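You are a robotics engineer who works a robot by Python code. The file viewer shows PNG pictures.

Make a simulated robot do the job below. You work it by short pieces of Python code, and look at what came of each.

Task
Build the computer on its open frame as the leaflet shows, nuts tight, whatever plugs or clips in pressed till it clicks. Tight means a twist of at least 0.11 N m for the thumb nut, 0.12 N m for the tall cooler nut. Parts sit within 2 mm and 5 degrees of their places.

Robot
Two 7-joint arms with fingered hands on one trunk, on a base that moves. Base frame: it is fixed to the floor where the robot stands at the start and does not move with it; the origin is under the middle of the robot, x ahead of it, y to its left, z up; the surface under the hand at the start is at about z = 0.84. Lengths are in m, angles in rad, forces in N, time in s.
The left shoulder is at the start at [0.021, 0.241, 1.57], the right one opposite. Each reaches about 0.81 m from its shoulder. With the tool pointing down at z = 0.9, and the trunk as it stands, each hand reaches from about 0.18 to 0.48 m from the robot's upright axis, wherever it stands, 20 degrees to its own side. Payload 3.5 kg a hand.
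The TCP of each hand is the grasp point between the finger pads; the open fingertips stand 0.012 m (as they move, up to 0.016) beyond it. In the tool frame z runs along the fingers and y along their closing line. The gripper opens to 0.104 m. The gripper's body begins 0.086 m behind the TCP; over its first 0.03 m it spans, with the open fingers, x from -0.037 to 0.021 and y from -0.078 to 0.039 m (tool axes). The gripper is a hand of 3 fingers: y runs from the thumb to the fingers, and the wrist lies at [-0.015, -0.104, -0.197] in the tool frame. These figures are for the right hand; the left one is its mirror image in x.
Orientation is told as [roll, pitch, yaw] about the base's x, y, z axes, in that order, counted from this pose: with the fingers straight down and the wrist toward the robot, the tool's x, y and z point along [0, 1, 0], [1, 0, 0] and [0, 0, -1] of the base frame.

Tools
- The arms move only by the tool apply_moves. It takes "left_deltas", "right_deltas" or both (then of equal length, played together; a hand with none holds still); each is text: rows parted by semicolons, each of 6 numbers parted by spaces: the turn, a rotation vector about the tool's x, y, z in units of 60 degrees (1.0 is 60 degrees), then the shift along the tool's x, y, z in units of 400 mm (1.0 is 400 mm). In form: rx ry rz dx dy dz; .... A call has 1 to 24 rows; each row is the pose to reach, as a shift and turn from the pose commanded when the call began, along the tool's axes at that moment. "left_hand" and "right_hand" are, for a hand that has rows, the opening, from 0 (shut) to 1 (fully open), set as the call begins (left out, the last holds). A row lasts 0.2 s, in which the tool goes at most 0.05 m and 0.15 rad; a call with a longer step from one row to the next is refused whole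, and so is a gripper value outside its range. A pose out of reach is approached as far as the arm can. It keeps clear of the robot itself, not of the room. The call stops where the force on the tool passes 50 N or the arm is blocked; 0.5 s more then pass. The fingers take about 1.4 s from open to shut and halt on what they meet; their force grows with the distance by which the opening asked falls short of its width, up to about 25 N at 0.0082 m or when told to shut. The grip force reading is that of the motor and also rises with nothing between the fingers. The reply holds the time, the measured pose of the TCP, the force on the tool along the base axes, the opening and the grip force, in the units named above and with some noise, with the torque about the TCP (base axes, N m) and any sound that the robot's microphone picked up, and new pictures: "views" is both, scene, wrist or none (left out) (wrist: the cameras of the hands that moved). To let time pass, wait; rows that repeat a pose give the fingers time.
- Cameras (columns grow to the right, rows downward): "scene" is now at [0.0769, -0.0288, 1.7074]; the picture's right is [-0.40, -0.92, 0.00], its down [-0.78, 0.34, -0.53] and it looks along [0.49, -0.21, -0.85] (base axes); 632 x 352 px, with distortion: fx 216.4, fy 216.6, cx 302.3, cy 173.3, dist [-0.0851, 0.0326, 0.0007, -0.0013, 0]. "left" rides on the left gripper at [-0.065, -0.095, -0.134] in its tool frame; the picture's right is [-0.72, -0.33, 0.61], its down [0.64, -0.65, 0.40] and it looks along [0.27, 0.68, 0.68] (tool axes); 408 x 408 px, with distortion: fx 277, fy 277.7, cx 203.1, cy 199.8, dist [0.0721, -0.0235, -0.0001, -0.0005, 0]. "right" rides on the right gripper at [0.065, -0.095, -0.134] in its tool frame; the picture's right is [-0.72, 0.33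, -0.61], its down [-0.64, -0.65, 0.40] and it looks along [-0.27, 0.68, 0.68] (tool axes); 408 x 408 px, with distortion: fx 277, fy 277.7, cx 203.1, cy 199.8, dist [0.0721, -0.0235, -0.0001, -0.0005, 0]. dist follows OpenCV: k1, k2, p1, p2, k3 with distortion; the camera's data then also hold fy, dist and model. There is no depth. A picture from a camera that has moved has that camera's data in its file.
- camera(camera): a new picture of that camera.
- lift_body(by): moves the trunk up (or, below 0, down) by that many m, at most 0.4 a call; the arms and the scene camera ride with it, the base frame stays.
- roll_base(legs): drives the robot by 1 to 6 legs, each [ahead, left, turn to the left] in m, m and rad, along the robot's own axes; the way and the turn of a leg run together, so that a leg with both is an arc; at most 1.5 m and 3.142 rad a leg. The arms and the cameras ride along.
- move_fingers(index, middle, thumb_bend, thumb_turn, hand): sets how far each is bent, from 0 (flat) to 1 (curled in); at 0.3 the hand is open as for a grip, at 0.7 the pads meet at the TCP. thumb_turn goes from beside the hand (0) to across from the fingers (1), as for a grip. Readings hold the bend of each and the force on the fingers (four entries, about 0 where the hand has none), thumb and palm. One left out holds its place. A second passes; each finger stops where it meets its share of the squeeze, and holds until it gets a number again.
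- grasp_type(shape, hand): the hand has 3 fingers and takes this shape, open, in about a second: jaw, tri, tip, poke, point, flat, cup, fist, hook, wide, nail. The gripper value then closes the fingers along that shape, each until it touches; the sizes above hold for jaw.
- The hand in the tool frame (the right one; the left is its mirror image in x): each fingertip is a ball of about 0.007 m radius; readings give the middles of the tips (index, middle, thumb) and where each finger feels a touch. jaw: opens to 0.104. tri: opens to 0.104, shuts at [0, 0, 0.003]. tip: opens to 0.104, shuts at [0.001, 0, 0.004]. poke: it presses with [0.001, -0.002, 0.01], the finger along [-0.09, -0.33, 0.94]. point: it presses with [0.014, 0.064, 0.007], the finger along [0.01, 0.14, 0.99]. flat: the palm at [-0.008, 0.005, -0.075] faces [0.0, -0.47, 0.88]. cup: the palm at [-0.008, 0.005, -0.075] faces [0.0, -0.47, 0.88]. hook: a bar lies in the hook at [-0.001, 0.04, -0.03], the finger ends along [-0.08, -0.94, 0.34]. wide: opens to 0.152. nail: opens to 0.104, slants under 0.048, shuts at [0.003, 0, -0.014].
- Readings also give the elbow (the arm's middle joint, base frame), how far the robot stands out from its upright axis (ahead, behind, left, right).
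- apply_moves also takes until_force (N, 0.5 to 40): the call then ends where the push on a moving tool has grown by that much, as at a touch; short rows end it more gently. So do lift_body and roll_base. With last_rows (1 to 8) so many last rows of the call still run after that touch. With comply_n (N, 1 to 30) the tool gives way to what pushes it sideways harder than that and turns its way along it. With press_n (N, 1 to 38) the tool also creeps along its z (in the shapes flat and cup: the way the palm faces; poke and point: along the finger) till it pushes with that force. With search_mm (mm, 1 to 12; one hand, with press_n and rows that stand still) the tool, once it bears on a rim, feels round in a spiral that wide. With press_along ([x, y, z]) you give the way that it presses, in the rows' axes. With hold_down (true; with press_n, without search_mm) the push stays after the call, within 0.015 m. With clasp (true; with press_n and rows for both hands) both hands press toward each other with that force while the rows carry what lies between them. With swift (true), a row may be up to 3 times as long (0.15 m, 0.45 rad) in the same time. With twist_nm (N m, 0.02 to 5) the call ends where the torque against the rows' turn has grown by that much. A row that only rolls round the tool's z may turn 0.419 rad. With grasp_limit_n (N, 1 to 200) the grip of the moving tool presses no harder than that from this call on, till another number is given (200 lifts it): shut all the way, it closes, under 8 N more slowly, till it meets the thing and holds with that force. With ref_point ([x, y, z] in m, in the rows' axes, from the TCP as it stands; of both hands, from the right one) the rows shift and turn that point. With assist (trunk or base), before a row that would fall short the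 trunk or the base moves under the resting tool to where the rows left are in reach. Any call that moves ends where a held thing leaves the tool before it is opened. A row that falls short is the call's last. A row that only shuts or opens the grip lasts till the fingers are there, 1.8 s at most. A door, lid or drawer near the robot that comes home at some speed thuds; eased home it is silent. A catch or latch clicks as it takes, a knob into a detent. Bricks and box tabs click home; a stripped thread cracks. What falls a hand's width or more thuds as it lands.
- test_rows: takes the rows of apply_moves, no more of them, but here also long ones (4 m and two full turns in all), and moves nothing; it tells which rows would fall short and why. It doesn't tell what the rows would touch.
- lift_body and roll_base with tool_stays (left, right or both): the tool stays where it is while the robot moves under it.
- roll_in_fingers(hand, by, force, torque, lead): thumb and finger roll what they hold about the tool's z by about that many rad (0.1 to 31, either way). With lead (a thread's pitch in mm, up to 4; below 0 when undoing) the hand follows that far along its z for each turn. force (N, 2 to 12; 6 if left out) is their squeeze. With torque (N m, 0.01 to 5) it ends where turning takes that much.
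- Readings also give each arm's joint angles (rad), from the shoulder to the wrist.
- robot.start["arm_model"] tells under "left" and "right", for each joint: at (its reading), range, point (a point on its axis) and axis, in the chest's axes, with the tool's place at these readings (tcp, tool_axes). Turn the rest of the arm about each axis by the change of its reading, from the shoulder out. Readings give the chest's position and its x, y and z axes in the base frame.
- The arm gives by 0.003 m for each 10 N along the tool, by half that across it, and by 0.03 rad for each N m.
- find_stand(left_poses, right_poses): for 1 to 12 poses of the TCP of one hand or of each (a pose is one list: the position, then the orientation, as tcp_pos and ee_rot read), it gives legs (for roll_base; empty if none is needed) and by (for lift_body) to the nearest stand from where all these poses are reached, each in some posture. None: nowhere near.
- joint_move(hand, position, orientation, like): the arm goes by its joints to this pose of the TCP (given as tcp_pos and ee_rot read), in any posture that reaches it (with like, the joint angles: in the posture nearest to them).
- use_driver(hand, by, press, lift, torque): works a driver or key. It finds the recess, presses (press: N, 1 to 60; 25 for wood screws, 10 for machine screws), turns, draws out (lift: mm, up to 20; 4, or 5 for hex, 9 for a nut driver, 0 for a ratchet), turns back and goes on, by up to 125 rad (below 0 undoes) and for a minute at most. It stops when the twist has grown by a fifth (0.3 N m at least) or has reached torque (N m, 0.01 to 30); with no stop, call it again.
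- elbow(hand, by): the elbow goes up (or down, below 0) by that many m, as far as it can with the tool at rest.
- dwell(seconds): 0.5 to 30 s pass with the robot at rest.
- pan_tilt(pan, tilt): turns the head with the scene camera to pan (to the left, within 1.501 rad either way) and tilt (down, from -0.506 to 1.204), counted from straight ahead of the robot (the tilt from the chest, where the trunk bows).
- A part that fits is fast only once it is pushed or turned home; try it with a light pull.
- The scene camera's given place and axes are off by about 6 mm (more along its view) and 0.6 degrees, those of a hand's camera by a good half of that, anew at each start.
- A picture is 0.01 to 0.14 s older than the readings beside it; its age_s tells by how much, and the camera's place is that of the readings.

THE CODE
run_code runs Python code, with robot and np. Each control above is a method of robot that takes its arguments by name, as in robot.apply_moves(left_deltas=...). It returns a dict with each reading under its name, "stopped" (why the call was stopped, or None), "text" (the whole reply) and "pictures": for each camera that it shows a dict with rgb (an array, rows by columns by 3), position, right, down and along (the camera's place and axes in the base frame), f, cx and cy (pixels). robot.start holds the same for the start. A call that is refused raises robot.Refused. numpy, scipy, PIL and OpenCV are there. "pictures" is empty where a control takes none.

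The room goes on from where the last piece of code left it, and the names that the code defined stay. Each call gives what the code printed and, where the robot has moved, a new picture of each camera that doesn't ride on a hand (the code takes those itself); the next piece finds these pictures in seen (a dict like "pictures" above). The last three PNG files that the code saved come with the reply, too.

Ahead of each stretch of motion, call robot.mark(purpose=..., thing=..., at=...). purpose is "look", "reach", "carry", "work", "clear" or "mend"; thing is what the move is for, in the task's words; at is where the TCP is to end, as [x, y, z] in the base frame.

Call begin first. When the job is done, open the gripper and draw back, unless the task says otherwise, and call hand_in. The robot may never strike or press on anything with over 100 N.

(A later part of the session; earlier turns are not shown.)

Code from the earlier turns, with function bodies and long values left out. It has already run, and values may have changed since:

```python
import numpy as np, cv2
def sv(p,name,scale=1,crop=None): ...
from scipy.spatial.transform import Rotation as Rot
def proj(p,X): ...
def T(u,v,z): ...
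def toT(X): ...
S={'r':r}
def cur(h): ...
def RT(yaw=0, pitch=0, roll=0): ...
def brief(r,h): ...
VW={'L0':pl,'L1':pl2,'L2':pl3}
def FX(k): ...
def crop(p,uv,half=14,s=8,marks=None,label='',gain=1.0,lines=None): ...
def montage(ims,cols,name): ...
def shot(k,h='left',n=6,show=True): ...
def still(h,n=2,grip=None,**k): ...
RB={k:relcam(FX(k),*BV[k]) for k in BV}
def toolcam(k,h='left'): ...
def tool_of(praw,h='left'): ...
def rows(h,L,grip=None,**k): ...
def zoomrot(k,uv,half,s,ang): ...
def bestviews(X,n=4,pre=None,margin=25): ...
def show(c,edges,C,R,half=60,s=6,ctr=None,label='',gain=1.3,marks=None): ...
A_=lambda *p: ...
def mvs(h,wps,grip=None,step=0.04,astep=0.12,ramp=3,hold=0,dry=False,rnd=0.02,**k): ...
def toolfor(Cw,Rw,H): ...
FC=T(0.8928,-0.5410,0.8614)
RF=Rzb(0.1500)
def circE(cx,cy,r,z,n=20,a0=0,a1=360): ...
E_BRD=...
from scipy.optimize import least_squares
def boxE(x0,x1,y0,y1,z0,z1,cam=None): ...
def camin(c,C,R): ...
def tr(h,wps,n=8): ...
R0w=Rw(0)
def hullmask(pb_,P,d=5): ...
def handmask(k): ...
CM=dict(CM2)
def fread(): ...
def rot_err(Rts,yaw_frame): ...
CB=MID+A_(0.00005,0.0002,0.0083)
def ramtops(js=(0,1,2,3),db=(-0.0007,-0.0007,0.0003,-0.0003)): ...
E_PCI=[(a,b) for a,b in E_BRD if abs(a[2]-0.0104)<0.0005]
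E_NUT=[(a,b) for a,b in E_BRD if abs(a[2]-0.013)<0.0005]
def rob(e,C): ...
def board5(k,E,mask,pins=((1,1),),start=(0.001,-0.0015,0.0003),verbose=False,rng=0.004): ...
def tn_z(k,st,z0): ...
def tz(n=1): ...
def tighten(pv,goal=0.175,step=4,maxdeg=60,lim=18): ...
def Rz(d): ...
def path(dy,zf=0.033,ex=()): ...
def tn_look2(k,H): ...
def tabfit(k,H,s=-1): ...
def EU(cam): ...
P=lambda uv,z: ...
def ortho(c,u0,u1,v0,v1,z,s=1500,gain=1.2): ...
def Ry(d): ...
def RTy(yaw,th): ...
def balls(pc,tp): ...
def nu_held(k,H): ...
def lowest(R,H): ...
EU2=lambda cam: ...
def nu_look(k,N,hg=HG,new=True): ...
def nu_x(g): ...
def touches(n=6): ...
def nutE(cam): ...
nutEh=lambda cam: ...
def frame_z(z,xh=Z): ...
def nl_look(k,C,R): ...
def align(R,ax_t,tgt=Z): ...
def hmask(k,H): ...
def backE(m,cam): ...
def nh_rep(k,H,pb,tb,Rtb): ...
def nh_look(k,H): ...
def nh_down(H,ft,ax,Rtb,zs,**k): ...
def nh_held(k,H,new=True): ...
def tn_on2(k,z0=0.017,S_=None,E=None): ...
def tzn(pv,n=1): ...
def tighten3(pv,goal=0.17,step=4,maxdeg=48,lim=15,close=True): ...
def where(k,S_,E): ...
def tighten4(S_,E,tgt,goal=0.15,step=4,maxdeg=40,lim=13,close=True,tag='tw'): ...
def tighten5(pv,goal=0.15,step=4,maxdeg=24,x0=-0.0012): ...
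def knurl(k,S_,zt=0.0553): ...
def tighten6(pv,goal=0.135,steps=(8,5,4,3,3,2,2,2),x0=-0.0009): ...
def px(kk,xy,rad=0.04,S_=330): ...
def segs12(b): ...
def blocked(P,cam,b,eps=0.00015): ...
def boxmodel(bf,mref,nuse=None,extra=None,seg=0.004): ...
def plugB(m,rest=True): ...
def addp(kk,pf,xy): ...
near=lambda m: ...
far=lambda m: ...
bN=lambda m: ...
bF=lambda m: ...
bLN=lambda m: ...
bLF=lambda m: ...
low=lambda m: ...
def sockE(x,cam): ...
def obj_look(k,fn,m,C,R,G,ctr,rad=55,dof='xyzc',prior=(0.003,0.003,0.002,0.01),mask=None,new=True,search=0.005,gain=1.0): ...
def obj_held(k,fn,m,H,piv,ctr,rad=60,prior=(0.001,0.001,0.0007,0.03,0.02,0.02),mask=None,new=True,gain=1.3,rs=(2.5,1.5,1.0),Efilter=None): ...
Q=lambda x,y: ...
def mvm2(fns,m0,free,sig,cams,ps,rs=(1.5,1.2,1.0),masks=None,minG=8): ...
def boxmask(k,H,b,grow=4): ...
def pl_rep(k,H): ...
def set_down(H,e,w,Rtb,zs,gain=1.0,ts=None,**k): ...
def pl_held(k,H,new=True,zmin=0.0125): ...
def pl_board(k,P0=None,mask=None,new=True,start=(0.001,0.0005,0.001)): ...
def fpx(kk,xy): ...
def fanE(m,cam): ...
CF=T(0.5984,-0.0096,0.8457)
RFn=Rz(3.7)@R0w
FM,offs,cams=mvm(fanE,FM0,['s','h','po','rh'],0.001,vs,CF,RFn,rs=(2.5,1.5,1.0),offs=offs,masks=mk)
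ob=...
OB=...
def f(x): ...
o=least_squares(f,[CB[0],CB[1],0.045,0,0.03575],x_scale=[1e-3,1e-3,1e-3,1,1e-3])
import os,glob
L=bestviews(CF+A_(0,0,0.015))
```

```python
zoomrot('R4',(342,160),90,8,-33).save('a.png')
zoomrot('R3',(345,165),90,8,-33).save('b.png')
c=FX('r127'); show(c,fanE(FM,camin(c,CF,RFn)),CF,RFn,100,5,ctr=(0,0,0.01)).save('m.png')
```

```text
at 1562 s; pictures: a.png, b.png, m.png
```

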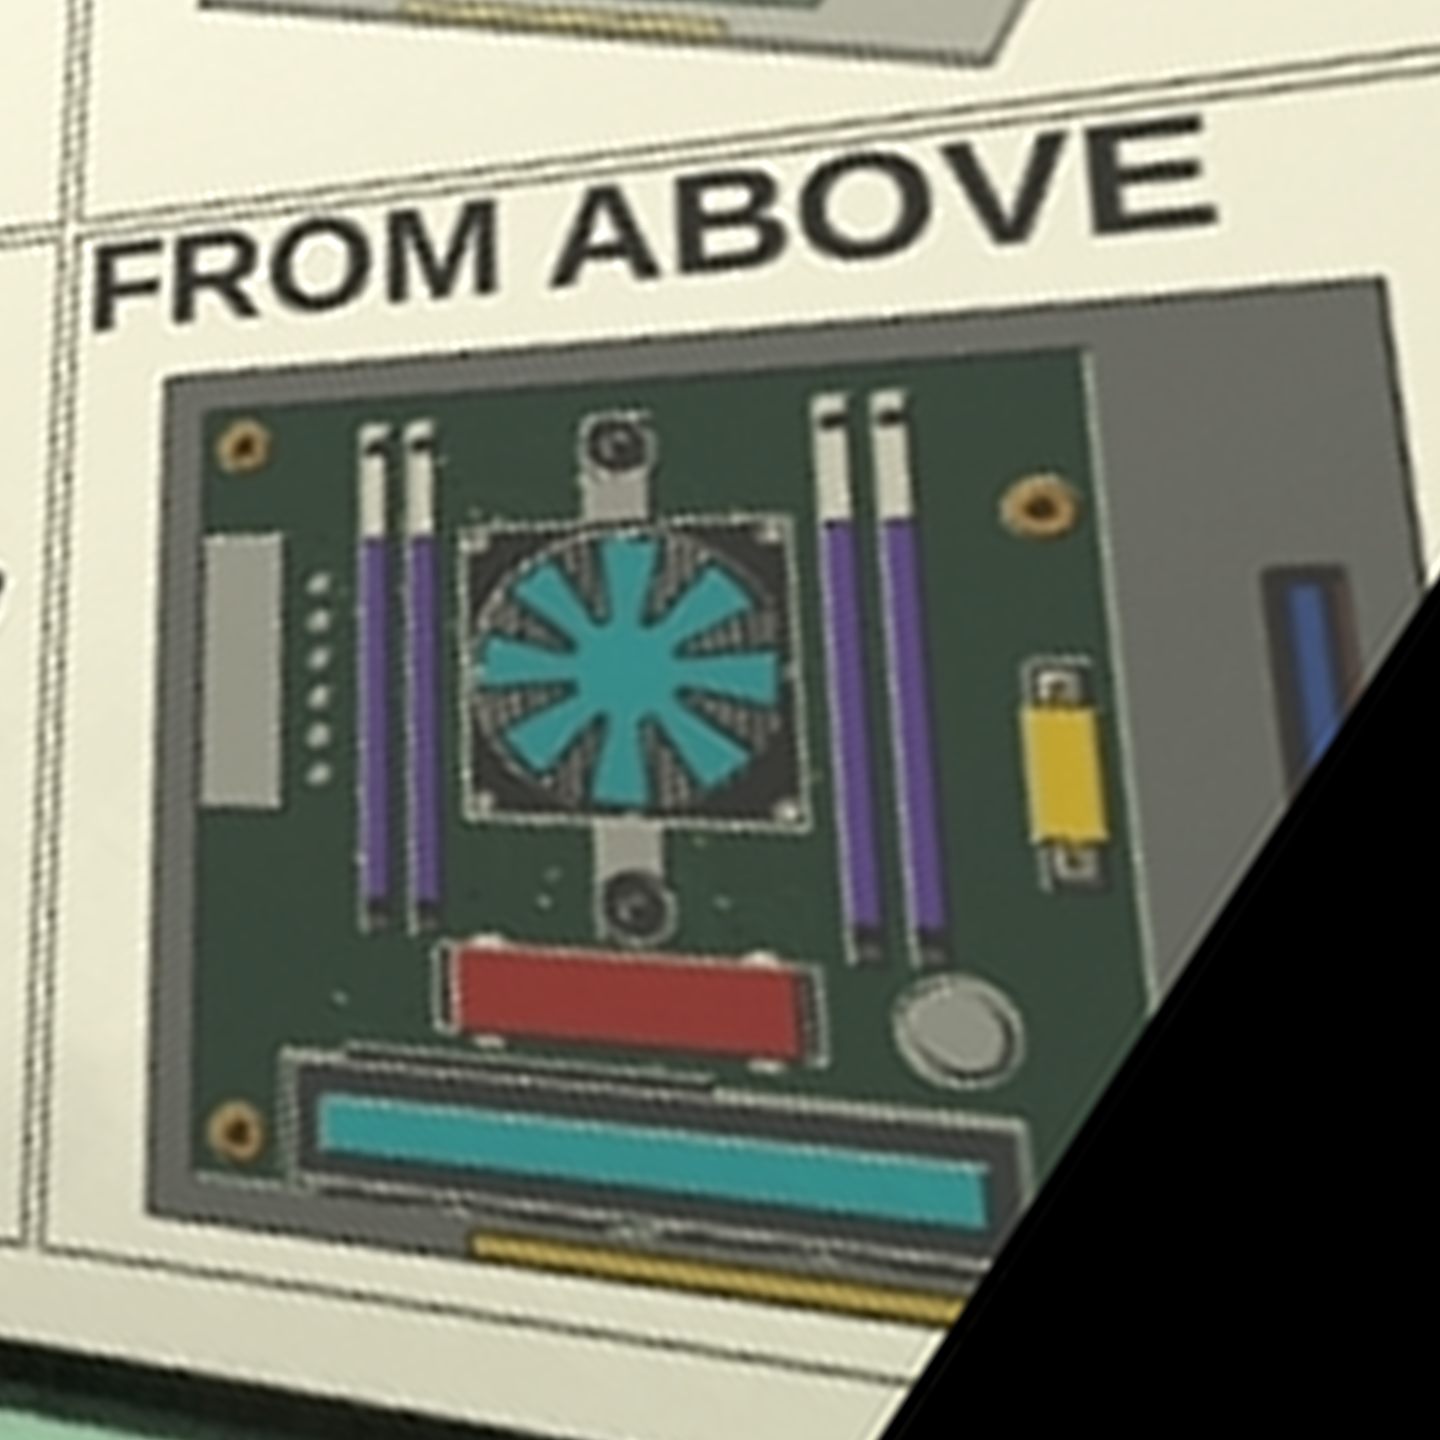

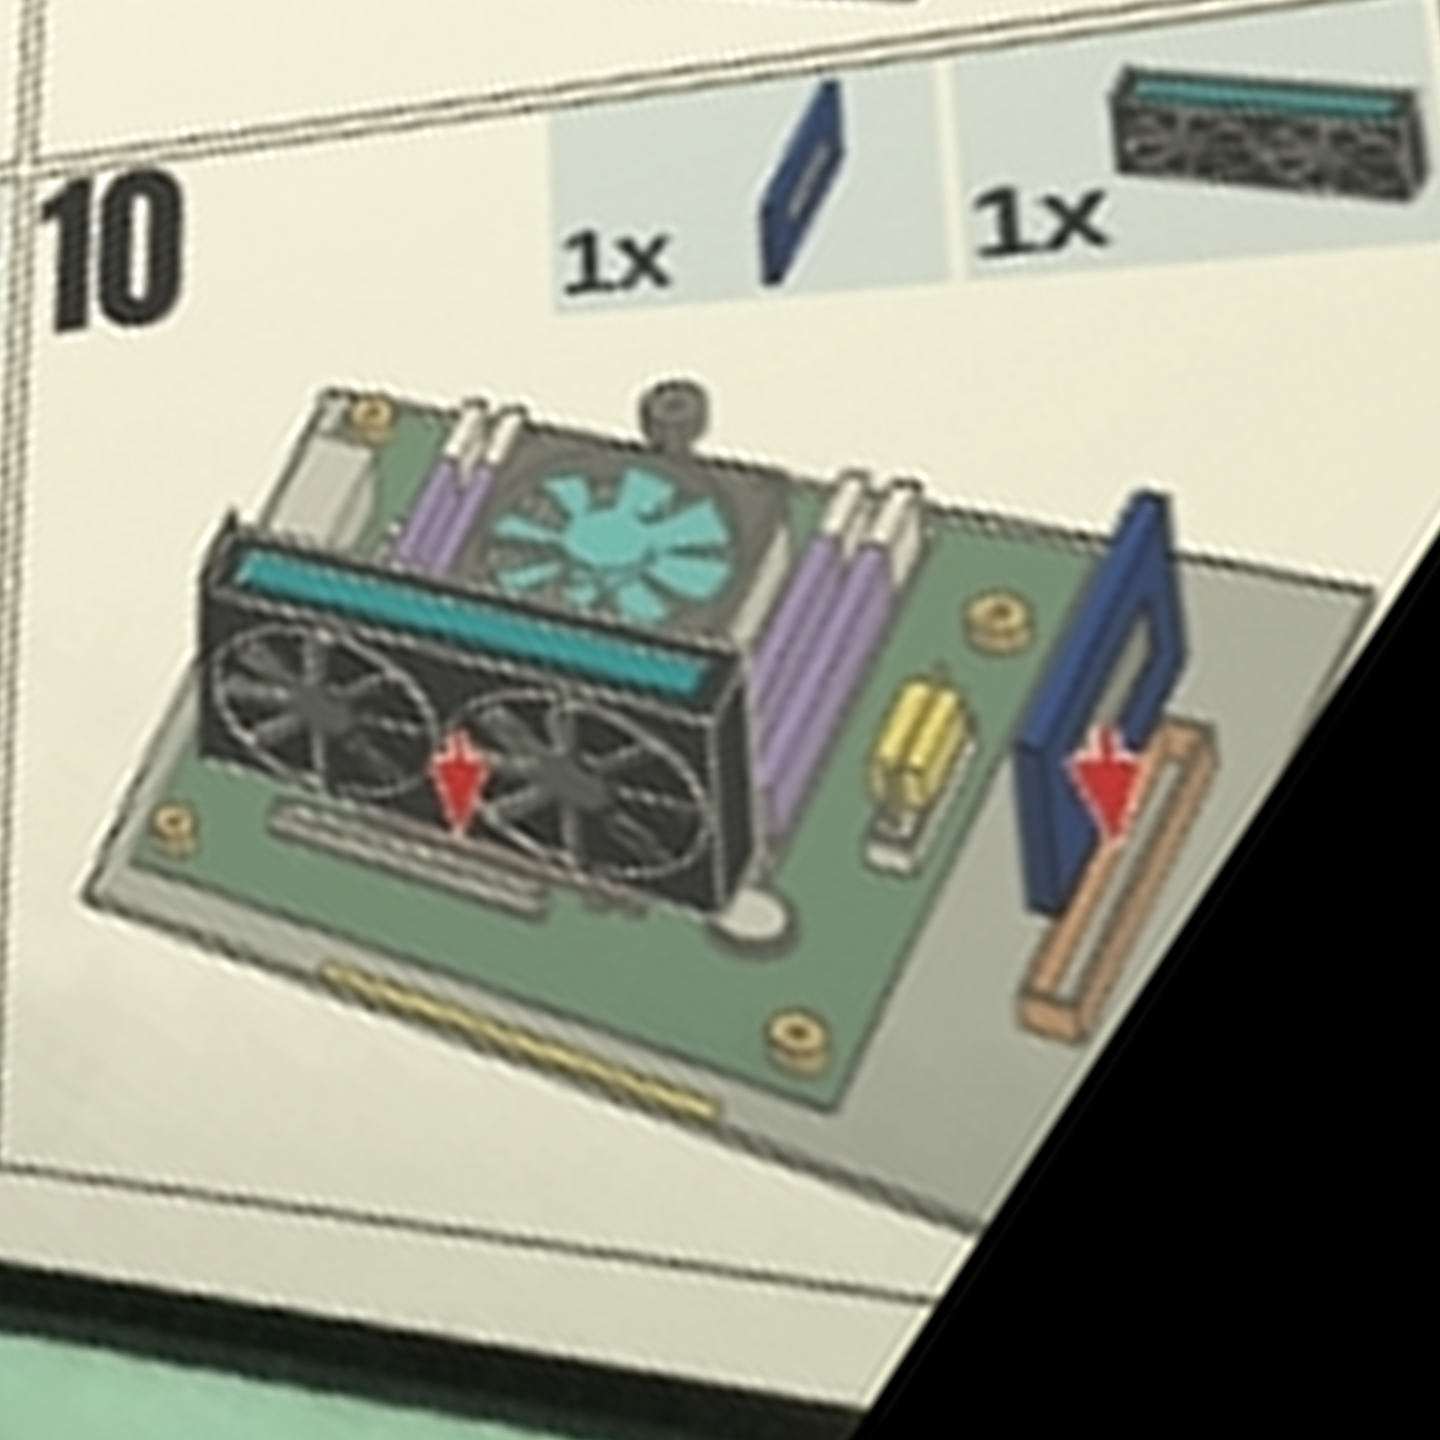

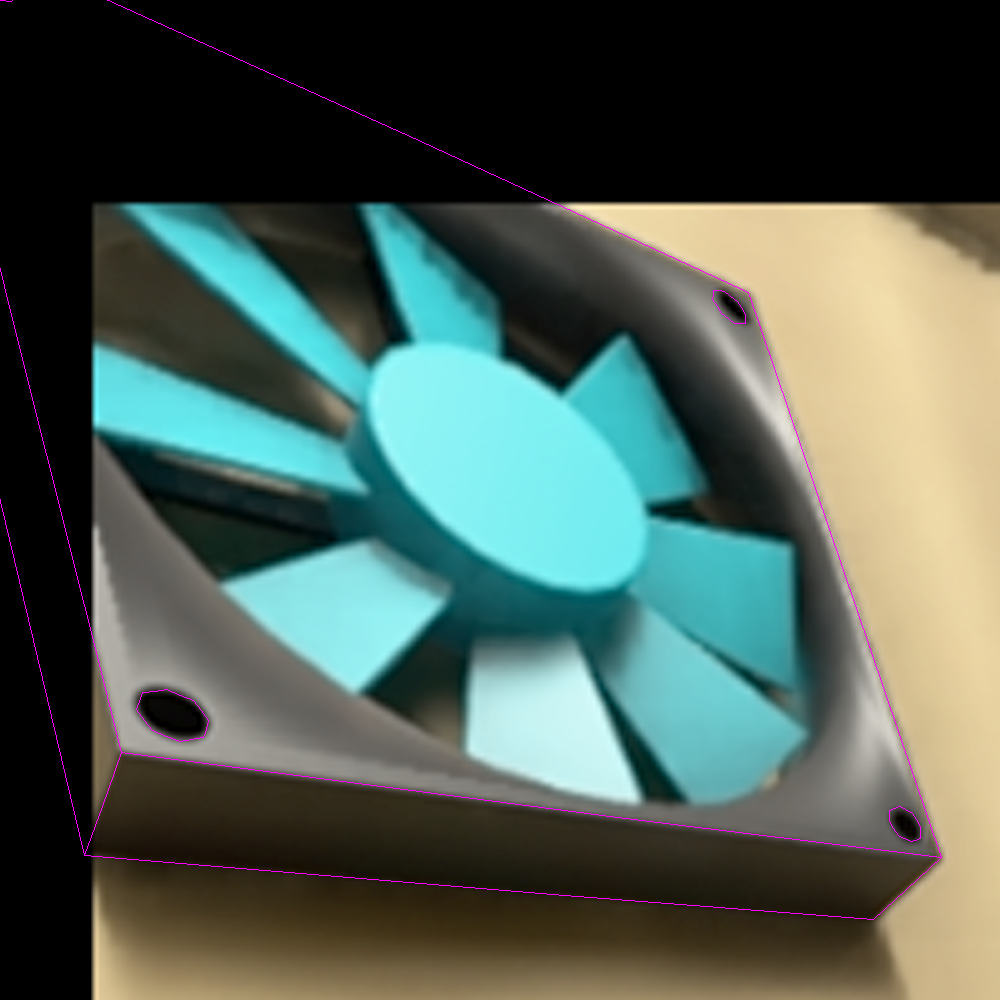

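```python
Gf=A_(0,0,FM['h']-0.0045)
pf=CF+A_(0,0,0.0142)
p,R=cur('right')
wps=[(p+A_(0,0,0.05),R),(T(0.82,-0.31,0.957),RT(95)),(T(0.72,-0.12,0.950),RT(93.7)),(pf+A_(0,0,0.038),RT(93.7))]
print(tr('right',wps))
robot.mark(purpose='clear',thing='yellow plug',at=list(map(float,p+A_(0,0,0.045))))
r=rows('right',[(0,0,0,0,0,-z) for z in (0.008,0.02,0.035,0.05)]); brief(r,'right')
```

```text
(8, 'every row is in reach\nright fingertips at the last pose, as now bent (base frame): [[0.565, -0.207, 0.891], [0.547, -0.208, 0.891], [0.557, -0.203, 0.893]]')
right T [ 0.8725 -0.4415  0.9526] F [ 0.2 -0.   0.1] w 0.0 gf 11.6 | stop: None | right joints allow a turn about the tool's z of: [2.618, -2.967]
right T [ 0.8725 -0.4415  0.9526] F [ 0.2 -0.   0.1] w 0.0 gf 11.6 | stop: None | right joints allow a turn about the tool's z of: [2.618, -2.967]
at 1563 s; pictures: scene
```

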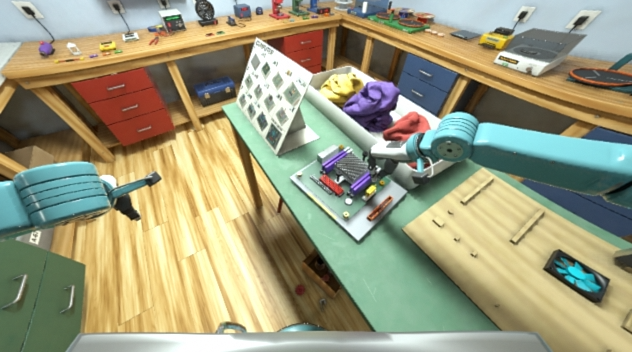

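```python
shot('r283','right',n=8,show=False); sv(VW['r283'],'a.png',2.5)
wps=[(T(0.82,-0.31,0.953),RT(95)),(T(0.72,-0.12,0.945),RT(93.7)),(pf+A_(0,0,0.034),RT(93.7))]
robot.mark(purpose='reach',thing='fan',at=list(map(float,pf)))
r=mvs('right',wps,grip=1.0,grasp_limit_n=17)
Cf1,Rf1,g,Rts=obj_look('r284',fanE,FM,CF,RFn,Gf,(0,0,0.01),rad=130)
print(rot_err(Rts,90)); fread()
```

```text
right T [ 0.5991 -0.0102  0.8911] F [ 0.2 -0.3  0.5] w 0.0992 gf 0.1 | stop: None | right joints allow a turn about the tool's z of: [0.873, -0.698]
   err mm [ 0.7 -0.6 -2.8] deg 0.43
(188, 0.0917603914564146) [ 0.5985 -0.0096  0.8465] yaw 3.5 grip point in tool [ 0.6 -1.1 35.4]
[-0.4067 -0.1818  0.523 ]
['right_wrist_force: [0.1, -0.4, 0.5]', 'right_ft_torque: [-0.03, -0.01, 0.01]', 'right_gripper_width: 0.0992', 'right_finger_force: 0.1', 'right_finger forces: [0.0, 0.0, 0.0, 0.1, 0.0, 0.0]', 'right_fingertips: [[0.0066, 0.0587, 0.0024], [-0.0103, 0.0587, 0.0039], [-0.0001, -0.0594, 0.0023]]']
at 1566 s; pictures: scene, a.png, m.png
```

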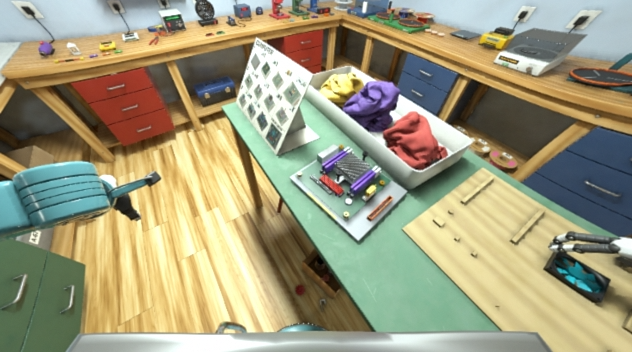

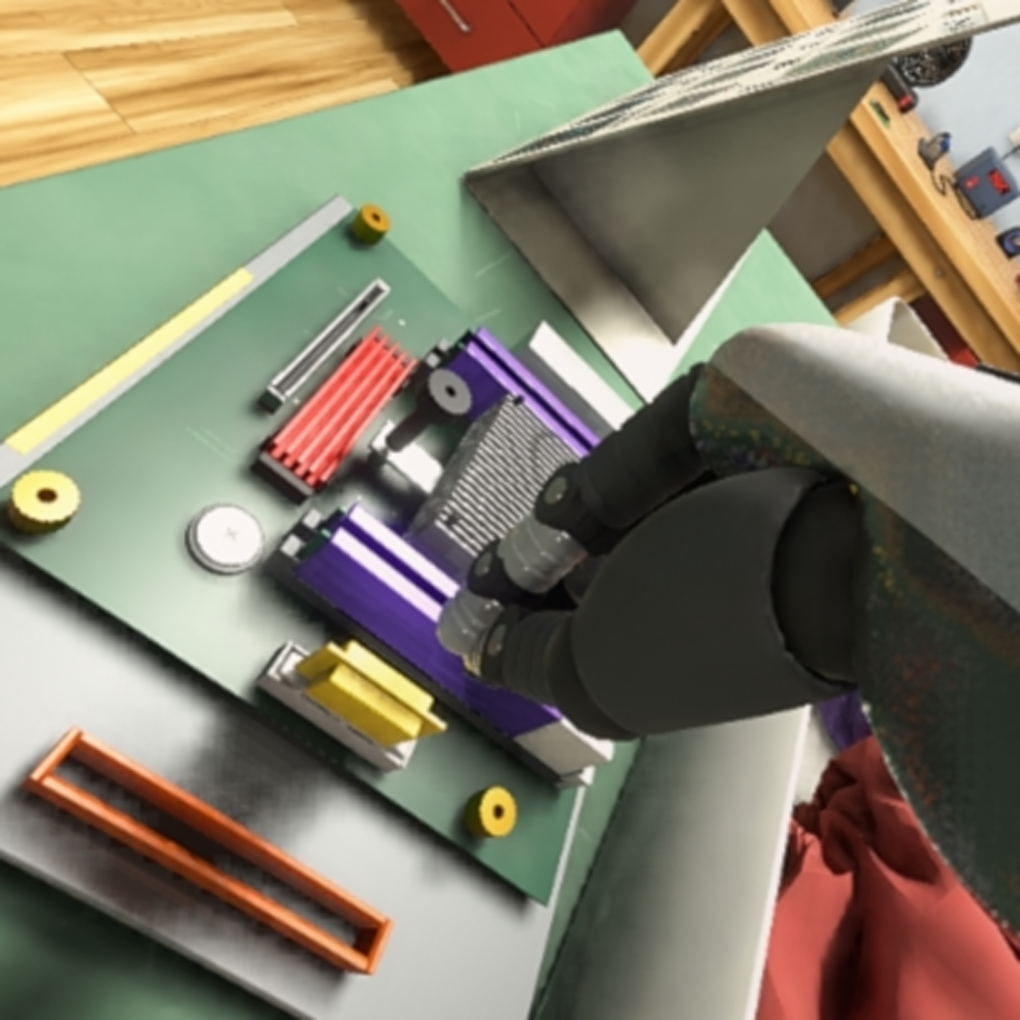

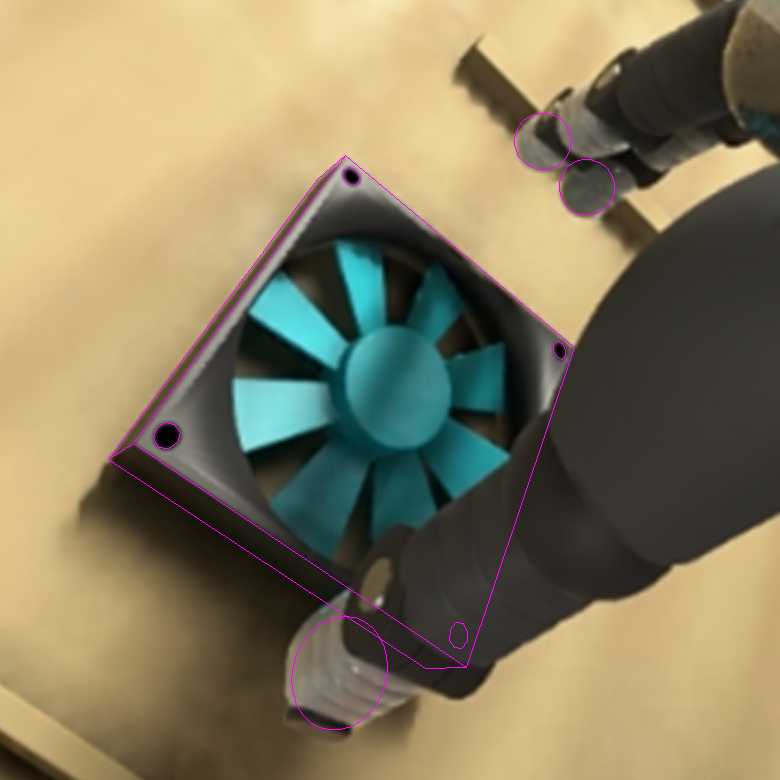

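```python
d=A_(0.0012,-0.0008,0.0310)
r=rows('right',[(0,0,0.0,*(d*A_(min(1,2*t),min(1,2*t),t))) for t in (0.3,0.6,0.85,1.0)],until_force=4)
Cf2,Rf2,g,Rts=obj_look('r285',fanE,FM,Cf1,Rf1,Gf,(0,0,0.01),rad=150,search=0.003)
print(rot_err(Rts,90)); fread()
```

```text
right T [ 0.5992 -0.0087  0.8585] F [-0.4  0.3 -0.1] w 0.0992 gf 0.0 | stop: None | right joints allow a turn about the tool's z of: [2.269, 0.0]
(178, 0.08827535178020673) [ 0.5994 -0.0096  0.8459] yaw 3.5 grip point in tool [0.  0.7 3.2]
[-0.2157 -0.2121  0.5378]
['right_wrist_force: [-0.3, 0.4, -0.1]', 'right_ft_torque: [0.0, 0.01, -0.01]', 'right_gripper_width: 0.0992', 'right_finger_force: 0.0', 'right_finger forces: [0.1, 0.0, 0.1, 0.0, 0.0, 0.0]', 'right_fingertips: [[0.0066, 0.0587, 0.0024], [-0.0103, 0.0587, 0.0039], [-0.0001, -0.0594, 0.0023]]']
at 1569 s; pictures: scene, m.png
```

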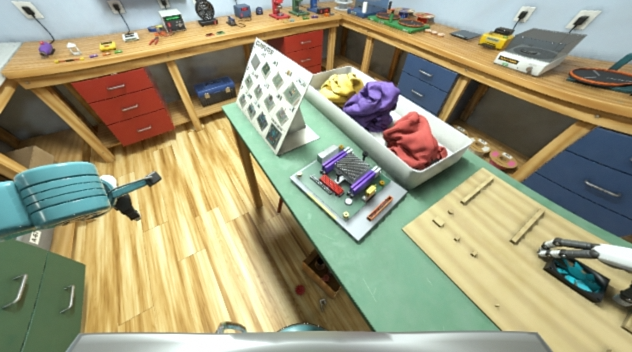

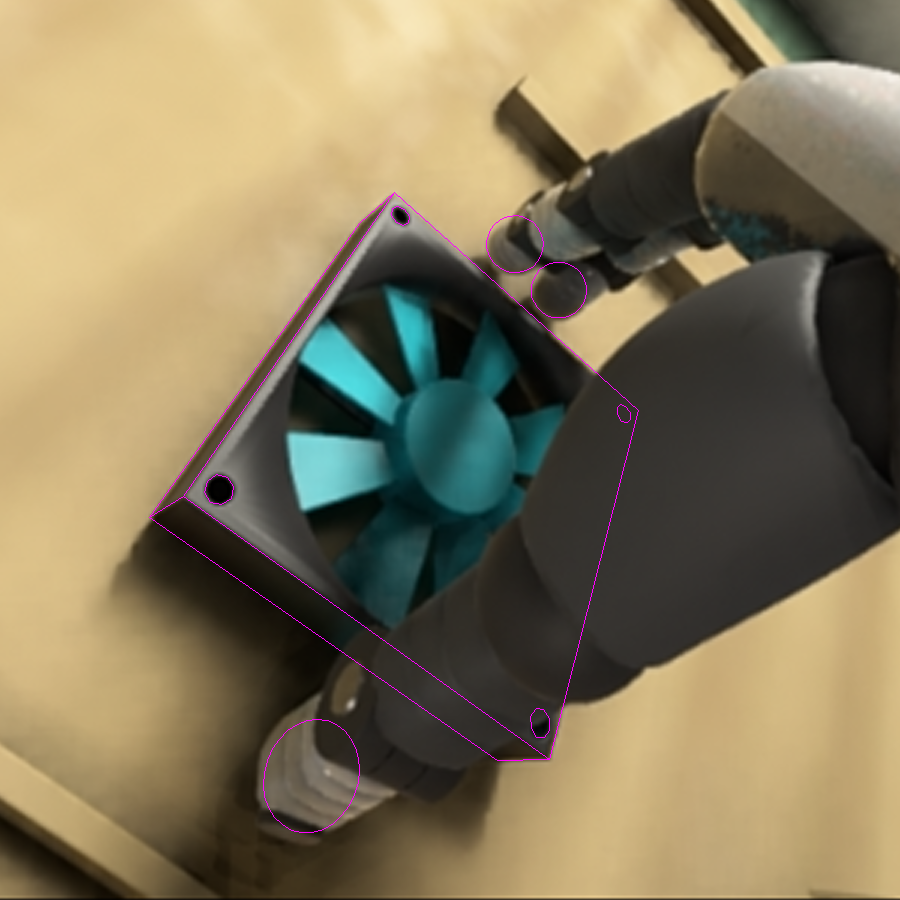

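```python
robot.mark(purpose='reach',thing='fan',at=list(map(float,cur('right')[0])))
pt,Rt=tool_of(VW['r285'],'right'); Hf=(Rt.T@(Cf2-pt),Rt.T@Rf2)
r=still('right',3,grip=0.0,grasp_limit_n=17); fread()
Hf1=obj_held('r286',fanE,FM,Hf,Gf,(0,0,0.01),rad=150,mask=handmask('r286'))
```

```text
right T [ 0.5992 -0.0089  0.8589] F [0.7 0.  0.4] w 0.0762 gf 17.3 | stop: None | right joints allow a turn about the tool's z of: [2.269, 0.0]
['right_wrist_force: [0.7, -0.2, 0.4]', 'right_mean force: [-0.16, 0.0, 0.04]', 'right_ft_torque: [0.03, -0.03, 0.01]', 'right_gripper_width: 0.0762', 'right_finger_force: 17.3', 'right_finger forces: [10.8, 4.9, 0.1, 0.0, 15.6, 0.0]', 'right_fingertips: [[0.006, 0.0463, 0.0039], [-0.0109, 0.0479, 0.0045], [-0.0005, -0.0427, 0.003]]', 'right_touch: [[0.0061, 0.0418, 0.0049], [-0.0108, 0.042, 0.0038], [-0.0005, -0.0381, 0.0027]]']
(174, 0.07310947366385141) grip pt [0.1 2.1 3.2] origin [ 0.1  1.9 13.4] turn vs start [ 0.5  0.1 -0.6]
at 1571 s; pictures: scene, m.png
```

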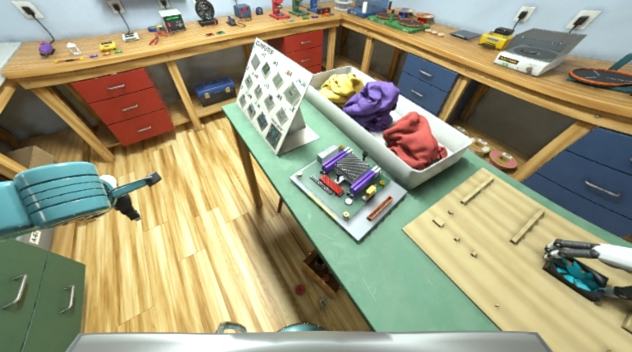

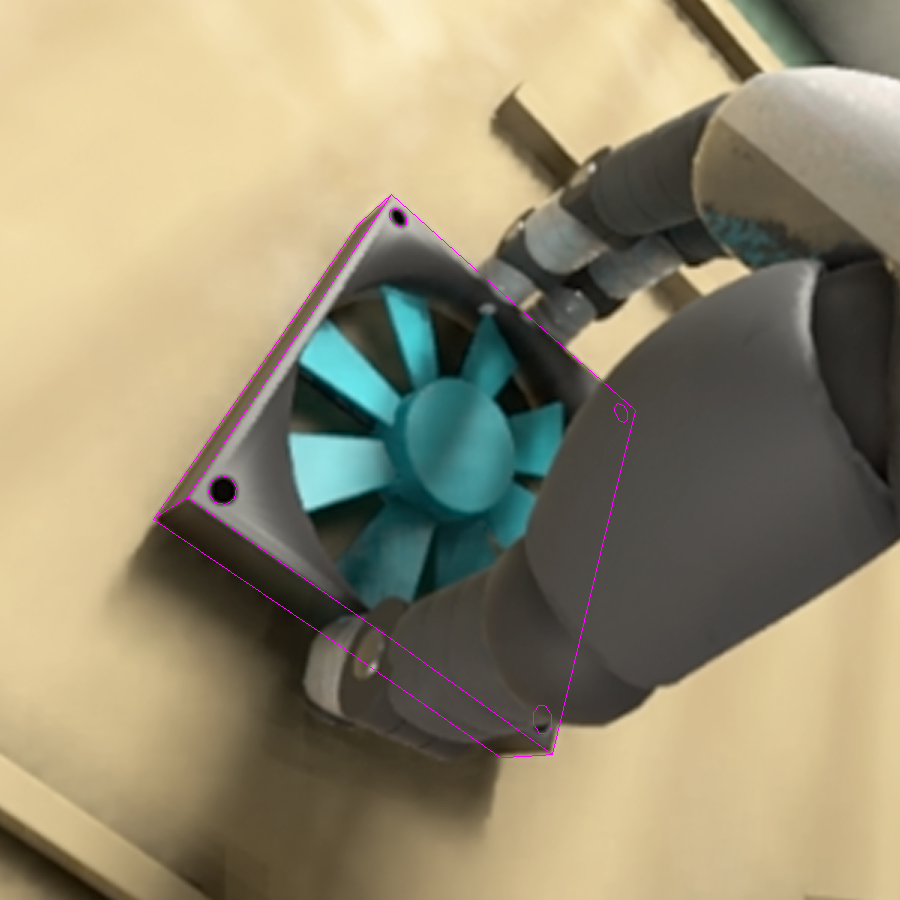

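```python
PF=A_(-0.0311,0.0051,0.0428)   # fan's seat on the fins (board frame)
Cw=FC+RF@(PF+A_(0.0008,0.0005,0.046)); 
Rfb=RF.copy()
pT,RTt=toolfor(Cw,Rfb,Hf1); print(toT(pT),rot_err(R0w.T@RTt,98.7))
p,R=cur('right')
wps=[(p+A_(0,0,0.05),R),(T(0.70,-0.11,0.942),RT(94)),(T(0.82,-0.31,0.952),RT(96)),(T(0.86,-0.45,0.962),RT(98)),(pT,RTt)]
print(mvs('right',wps,dry=True,step=0.035))
```

```text
[ 0.8616 -0.5382  0.9636] [-0.6529 -0.2281 -0.0137]
rows 21 max step 0.035 0.008 every row is in reach
True
at 1571 s; pictures: scene
```

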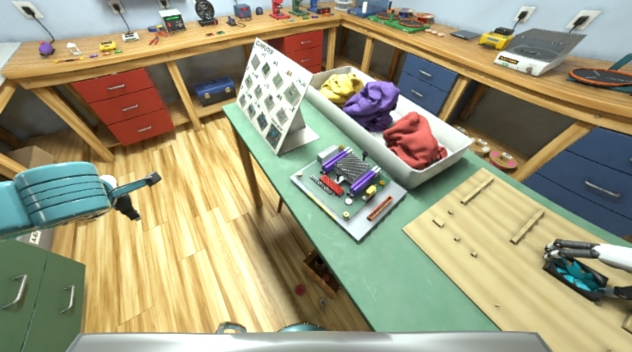

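```python
robot.mark(purpose='carry',thing='fan',at=list(map(float,pT-A_(0,0,0.046))))
r=mvs('right',wps,step=0.035); fread()
Hf2=obj_held('r287',fanE,FM,Hf1,Gf,(0,0,0.01),rad=150,mask=handmask('r287'))
sv(VW['r287'],'a.png',3)
```

```text
right T [ 0.862  -0.5409  0.9641] F [-0.4  0.3 -0.2] w 0.0739 gf 17.0 | stop: None | right joints allow a turn about the tool's z of: [0.0, 0.0]
   err mm [ 0.5 -2.7  0.5] deg 0.25
['right_wrist_force: [-0.3, 0.4, -0.2]', 'right_ft_torque: [0.0, 0.02, 0.0]', 'right_gripper_width: 0.0739', 'right_finger_force: 17.0', 'right_finger forces: [10.9, 5.3, 0.0, 0.0, 16.2, 0.0]', 'right_fingertips: [[0.0053, 0.047, 0.0047], [-0.0109, 0.0479, 0.0045], [0.0002, -0.0414, 0.0022]]', 'right_touch: [[0.0065, 0.0414, 0.0043], [-0.0112, 0.0421, 0.005], [-0.0005, -0.0372, 0.0029]]']
(187, 0.10545537699026158) grip pt [-0.6  1.9  3. ] origin [-0.6  1.6 13.2] turn vs start [ 0.7 -0.2  0.3]
at 1576 s; pictures: scene, m.png, a.png
```

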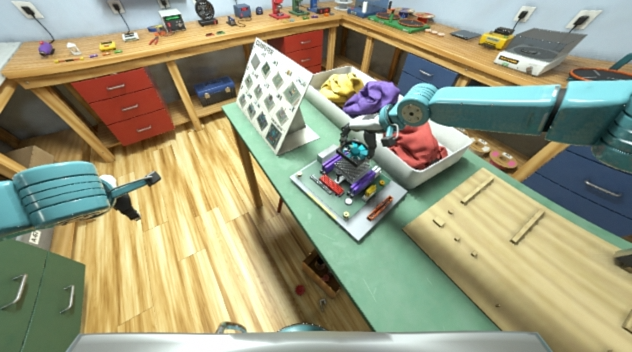

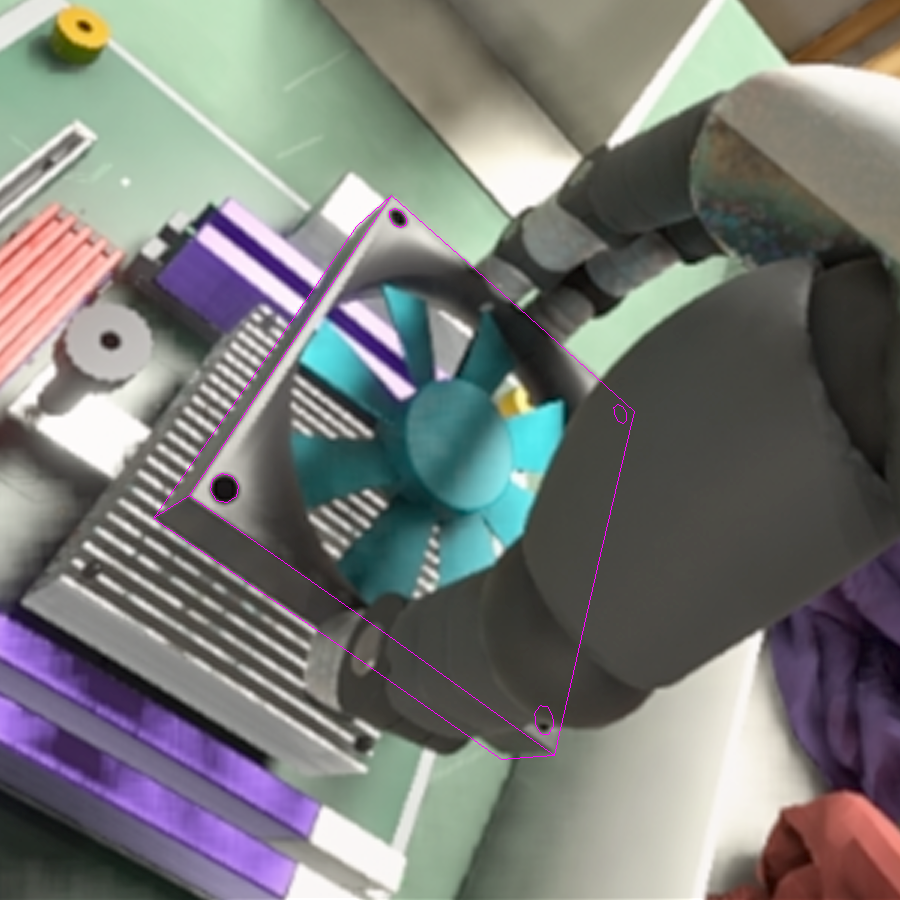

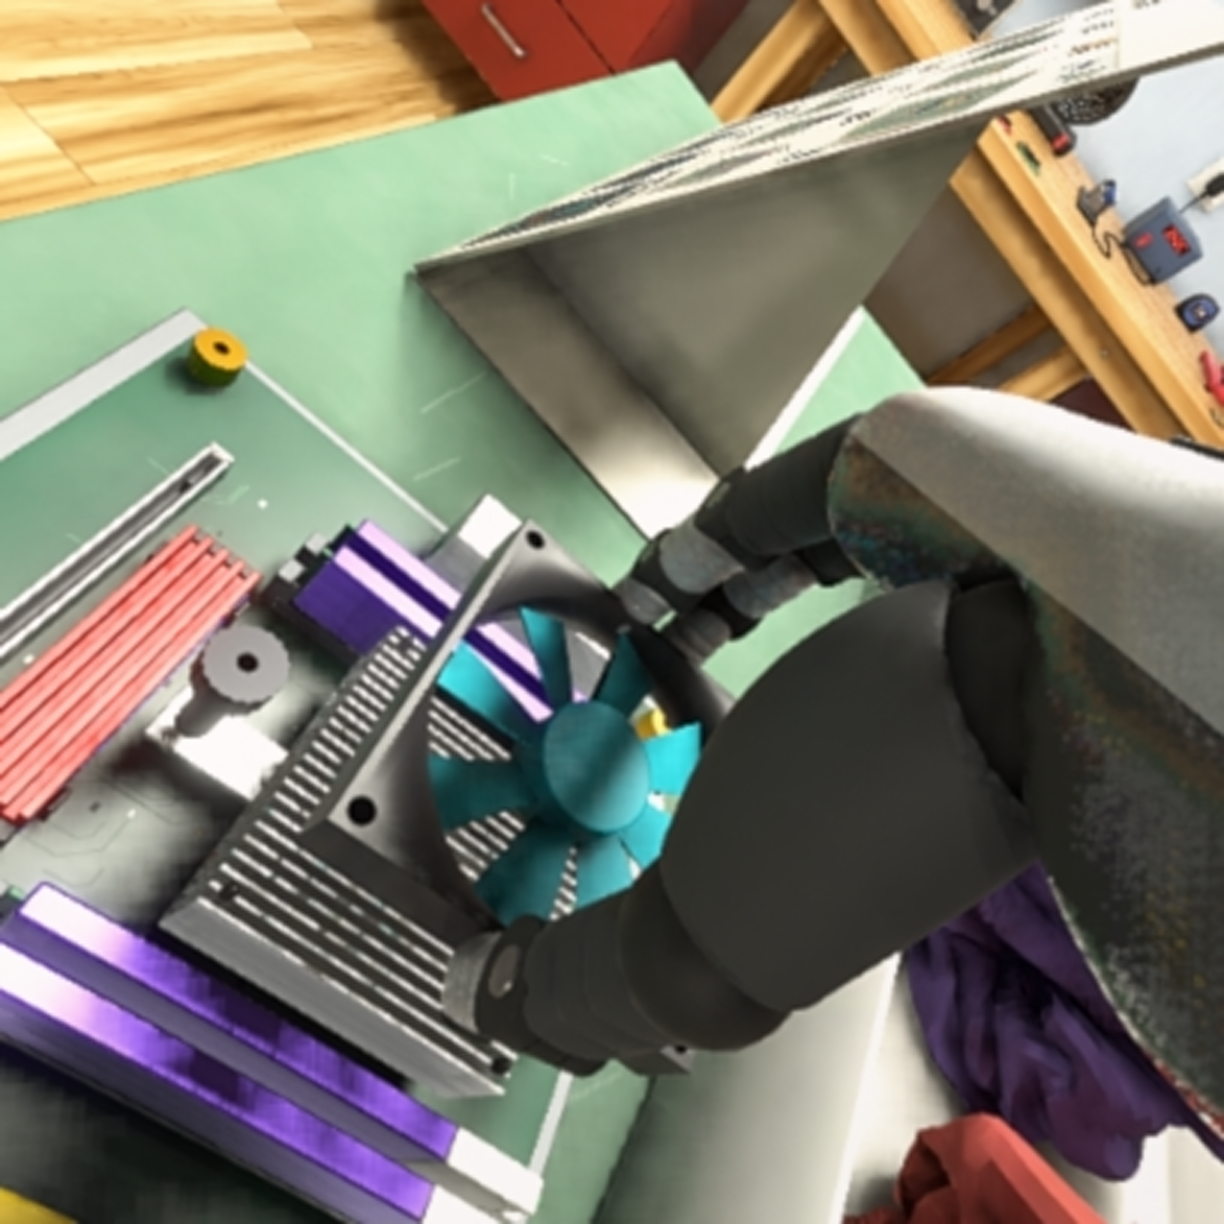

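```python
def fan_mask(k,H):
    pc=toolcam(k,'right'); tp=np.array(S['r']['right_fingertips'])
    m=handmask(k)|boxmask(k,H,(-0.04,0.04,-0.04,0.04,0,0.015),3)
    pts=[tp[2]+0.0095*A_(np.cos(t),np.sin(t),0)+A_(0,0,dz) for t in np.linspace(0,6.28,12) for dz in(-0.04,0.006)]
    return m|hullmask(pc,pts,3)
EFN=E_PCI+E_NUT+E_BRD+ramtops()
def pinE(c0,z0=0.0428,z1=0.0475,r=0.00175,cam=None):
    E=[]
    for s in(1,-1):
        for t in(1,-1):
            E+=circE(c0[0]+s*0.0357,c0[1]+t*0.0357,r,z1,8)+circE(c0[0]+s*0.0357,c0[1]+t*0.0357,r,z0,8)
    return E
def fan_rep(k,H,c0=PF):
    mk=fan_mask(k,H)
    pb,tb,Rtb=board5(k,EFN,mk,pins=(),start=(0.001,0.0005,0.001),rng=0.005)
    Cb=tb+Rtb@H[0]; Rb=Rtb@H[1]; e=Cb-c0; w=np.degrees(Rot.from_matrix(Rb).as_rotvec())
    print('fan-seat',(e*1e3).round(1),'turn',w.round(2))
    E=pinE(c0)+[(A+c0*A_(1,1,0),B+c0*A_(1,1,0)) for A,B in boxE(-0.04,0.04,-0.04,0.04,0.0427,0.0428)]
    ims=[]
    for s,t in((1,1),(1,-1),(-1,1)):
        X=c0+A_(s*0.0357,t*0.0357,0.002)
        ims.append(show(pb,E,np.zeros(3),np.eye(3),14,20,ctr=X,gain=1.2))
    for s,t in((1,1),(1,-1),(-1,1)):
        X=c0+A_(s*0.0357,t*0.0357,0.002); ims.append(crop(pb,proj(pb,X),14,20,gain=1.2))
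    montage(ims,3,'m.png'); show(pb,EFN,np.zeros(3),np.eye(3),204,3,ctr=A_(-0.03,-0.0,0.09)).save('a.png')
    return e,w,Rtb,tb
e,w,Rtb,tb=fan_rep('r287',Hf2)
```

```text
board5 (733, 0.13269338614859608) [ 0.5 -1.   0.8] [-0.03 -0.06  0.12]
fan-seat [-0.8 -1.1 47.1] turn [ 0.32  0.37 -0.56]
at 1576 s; pictures: m.png, a.png
```

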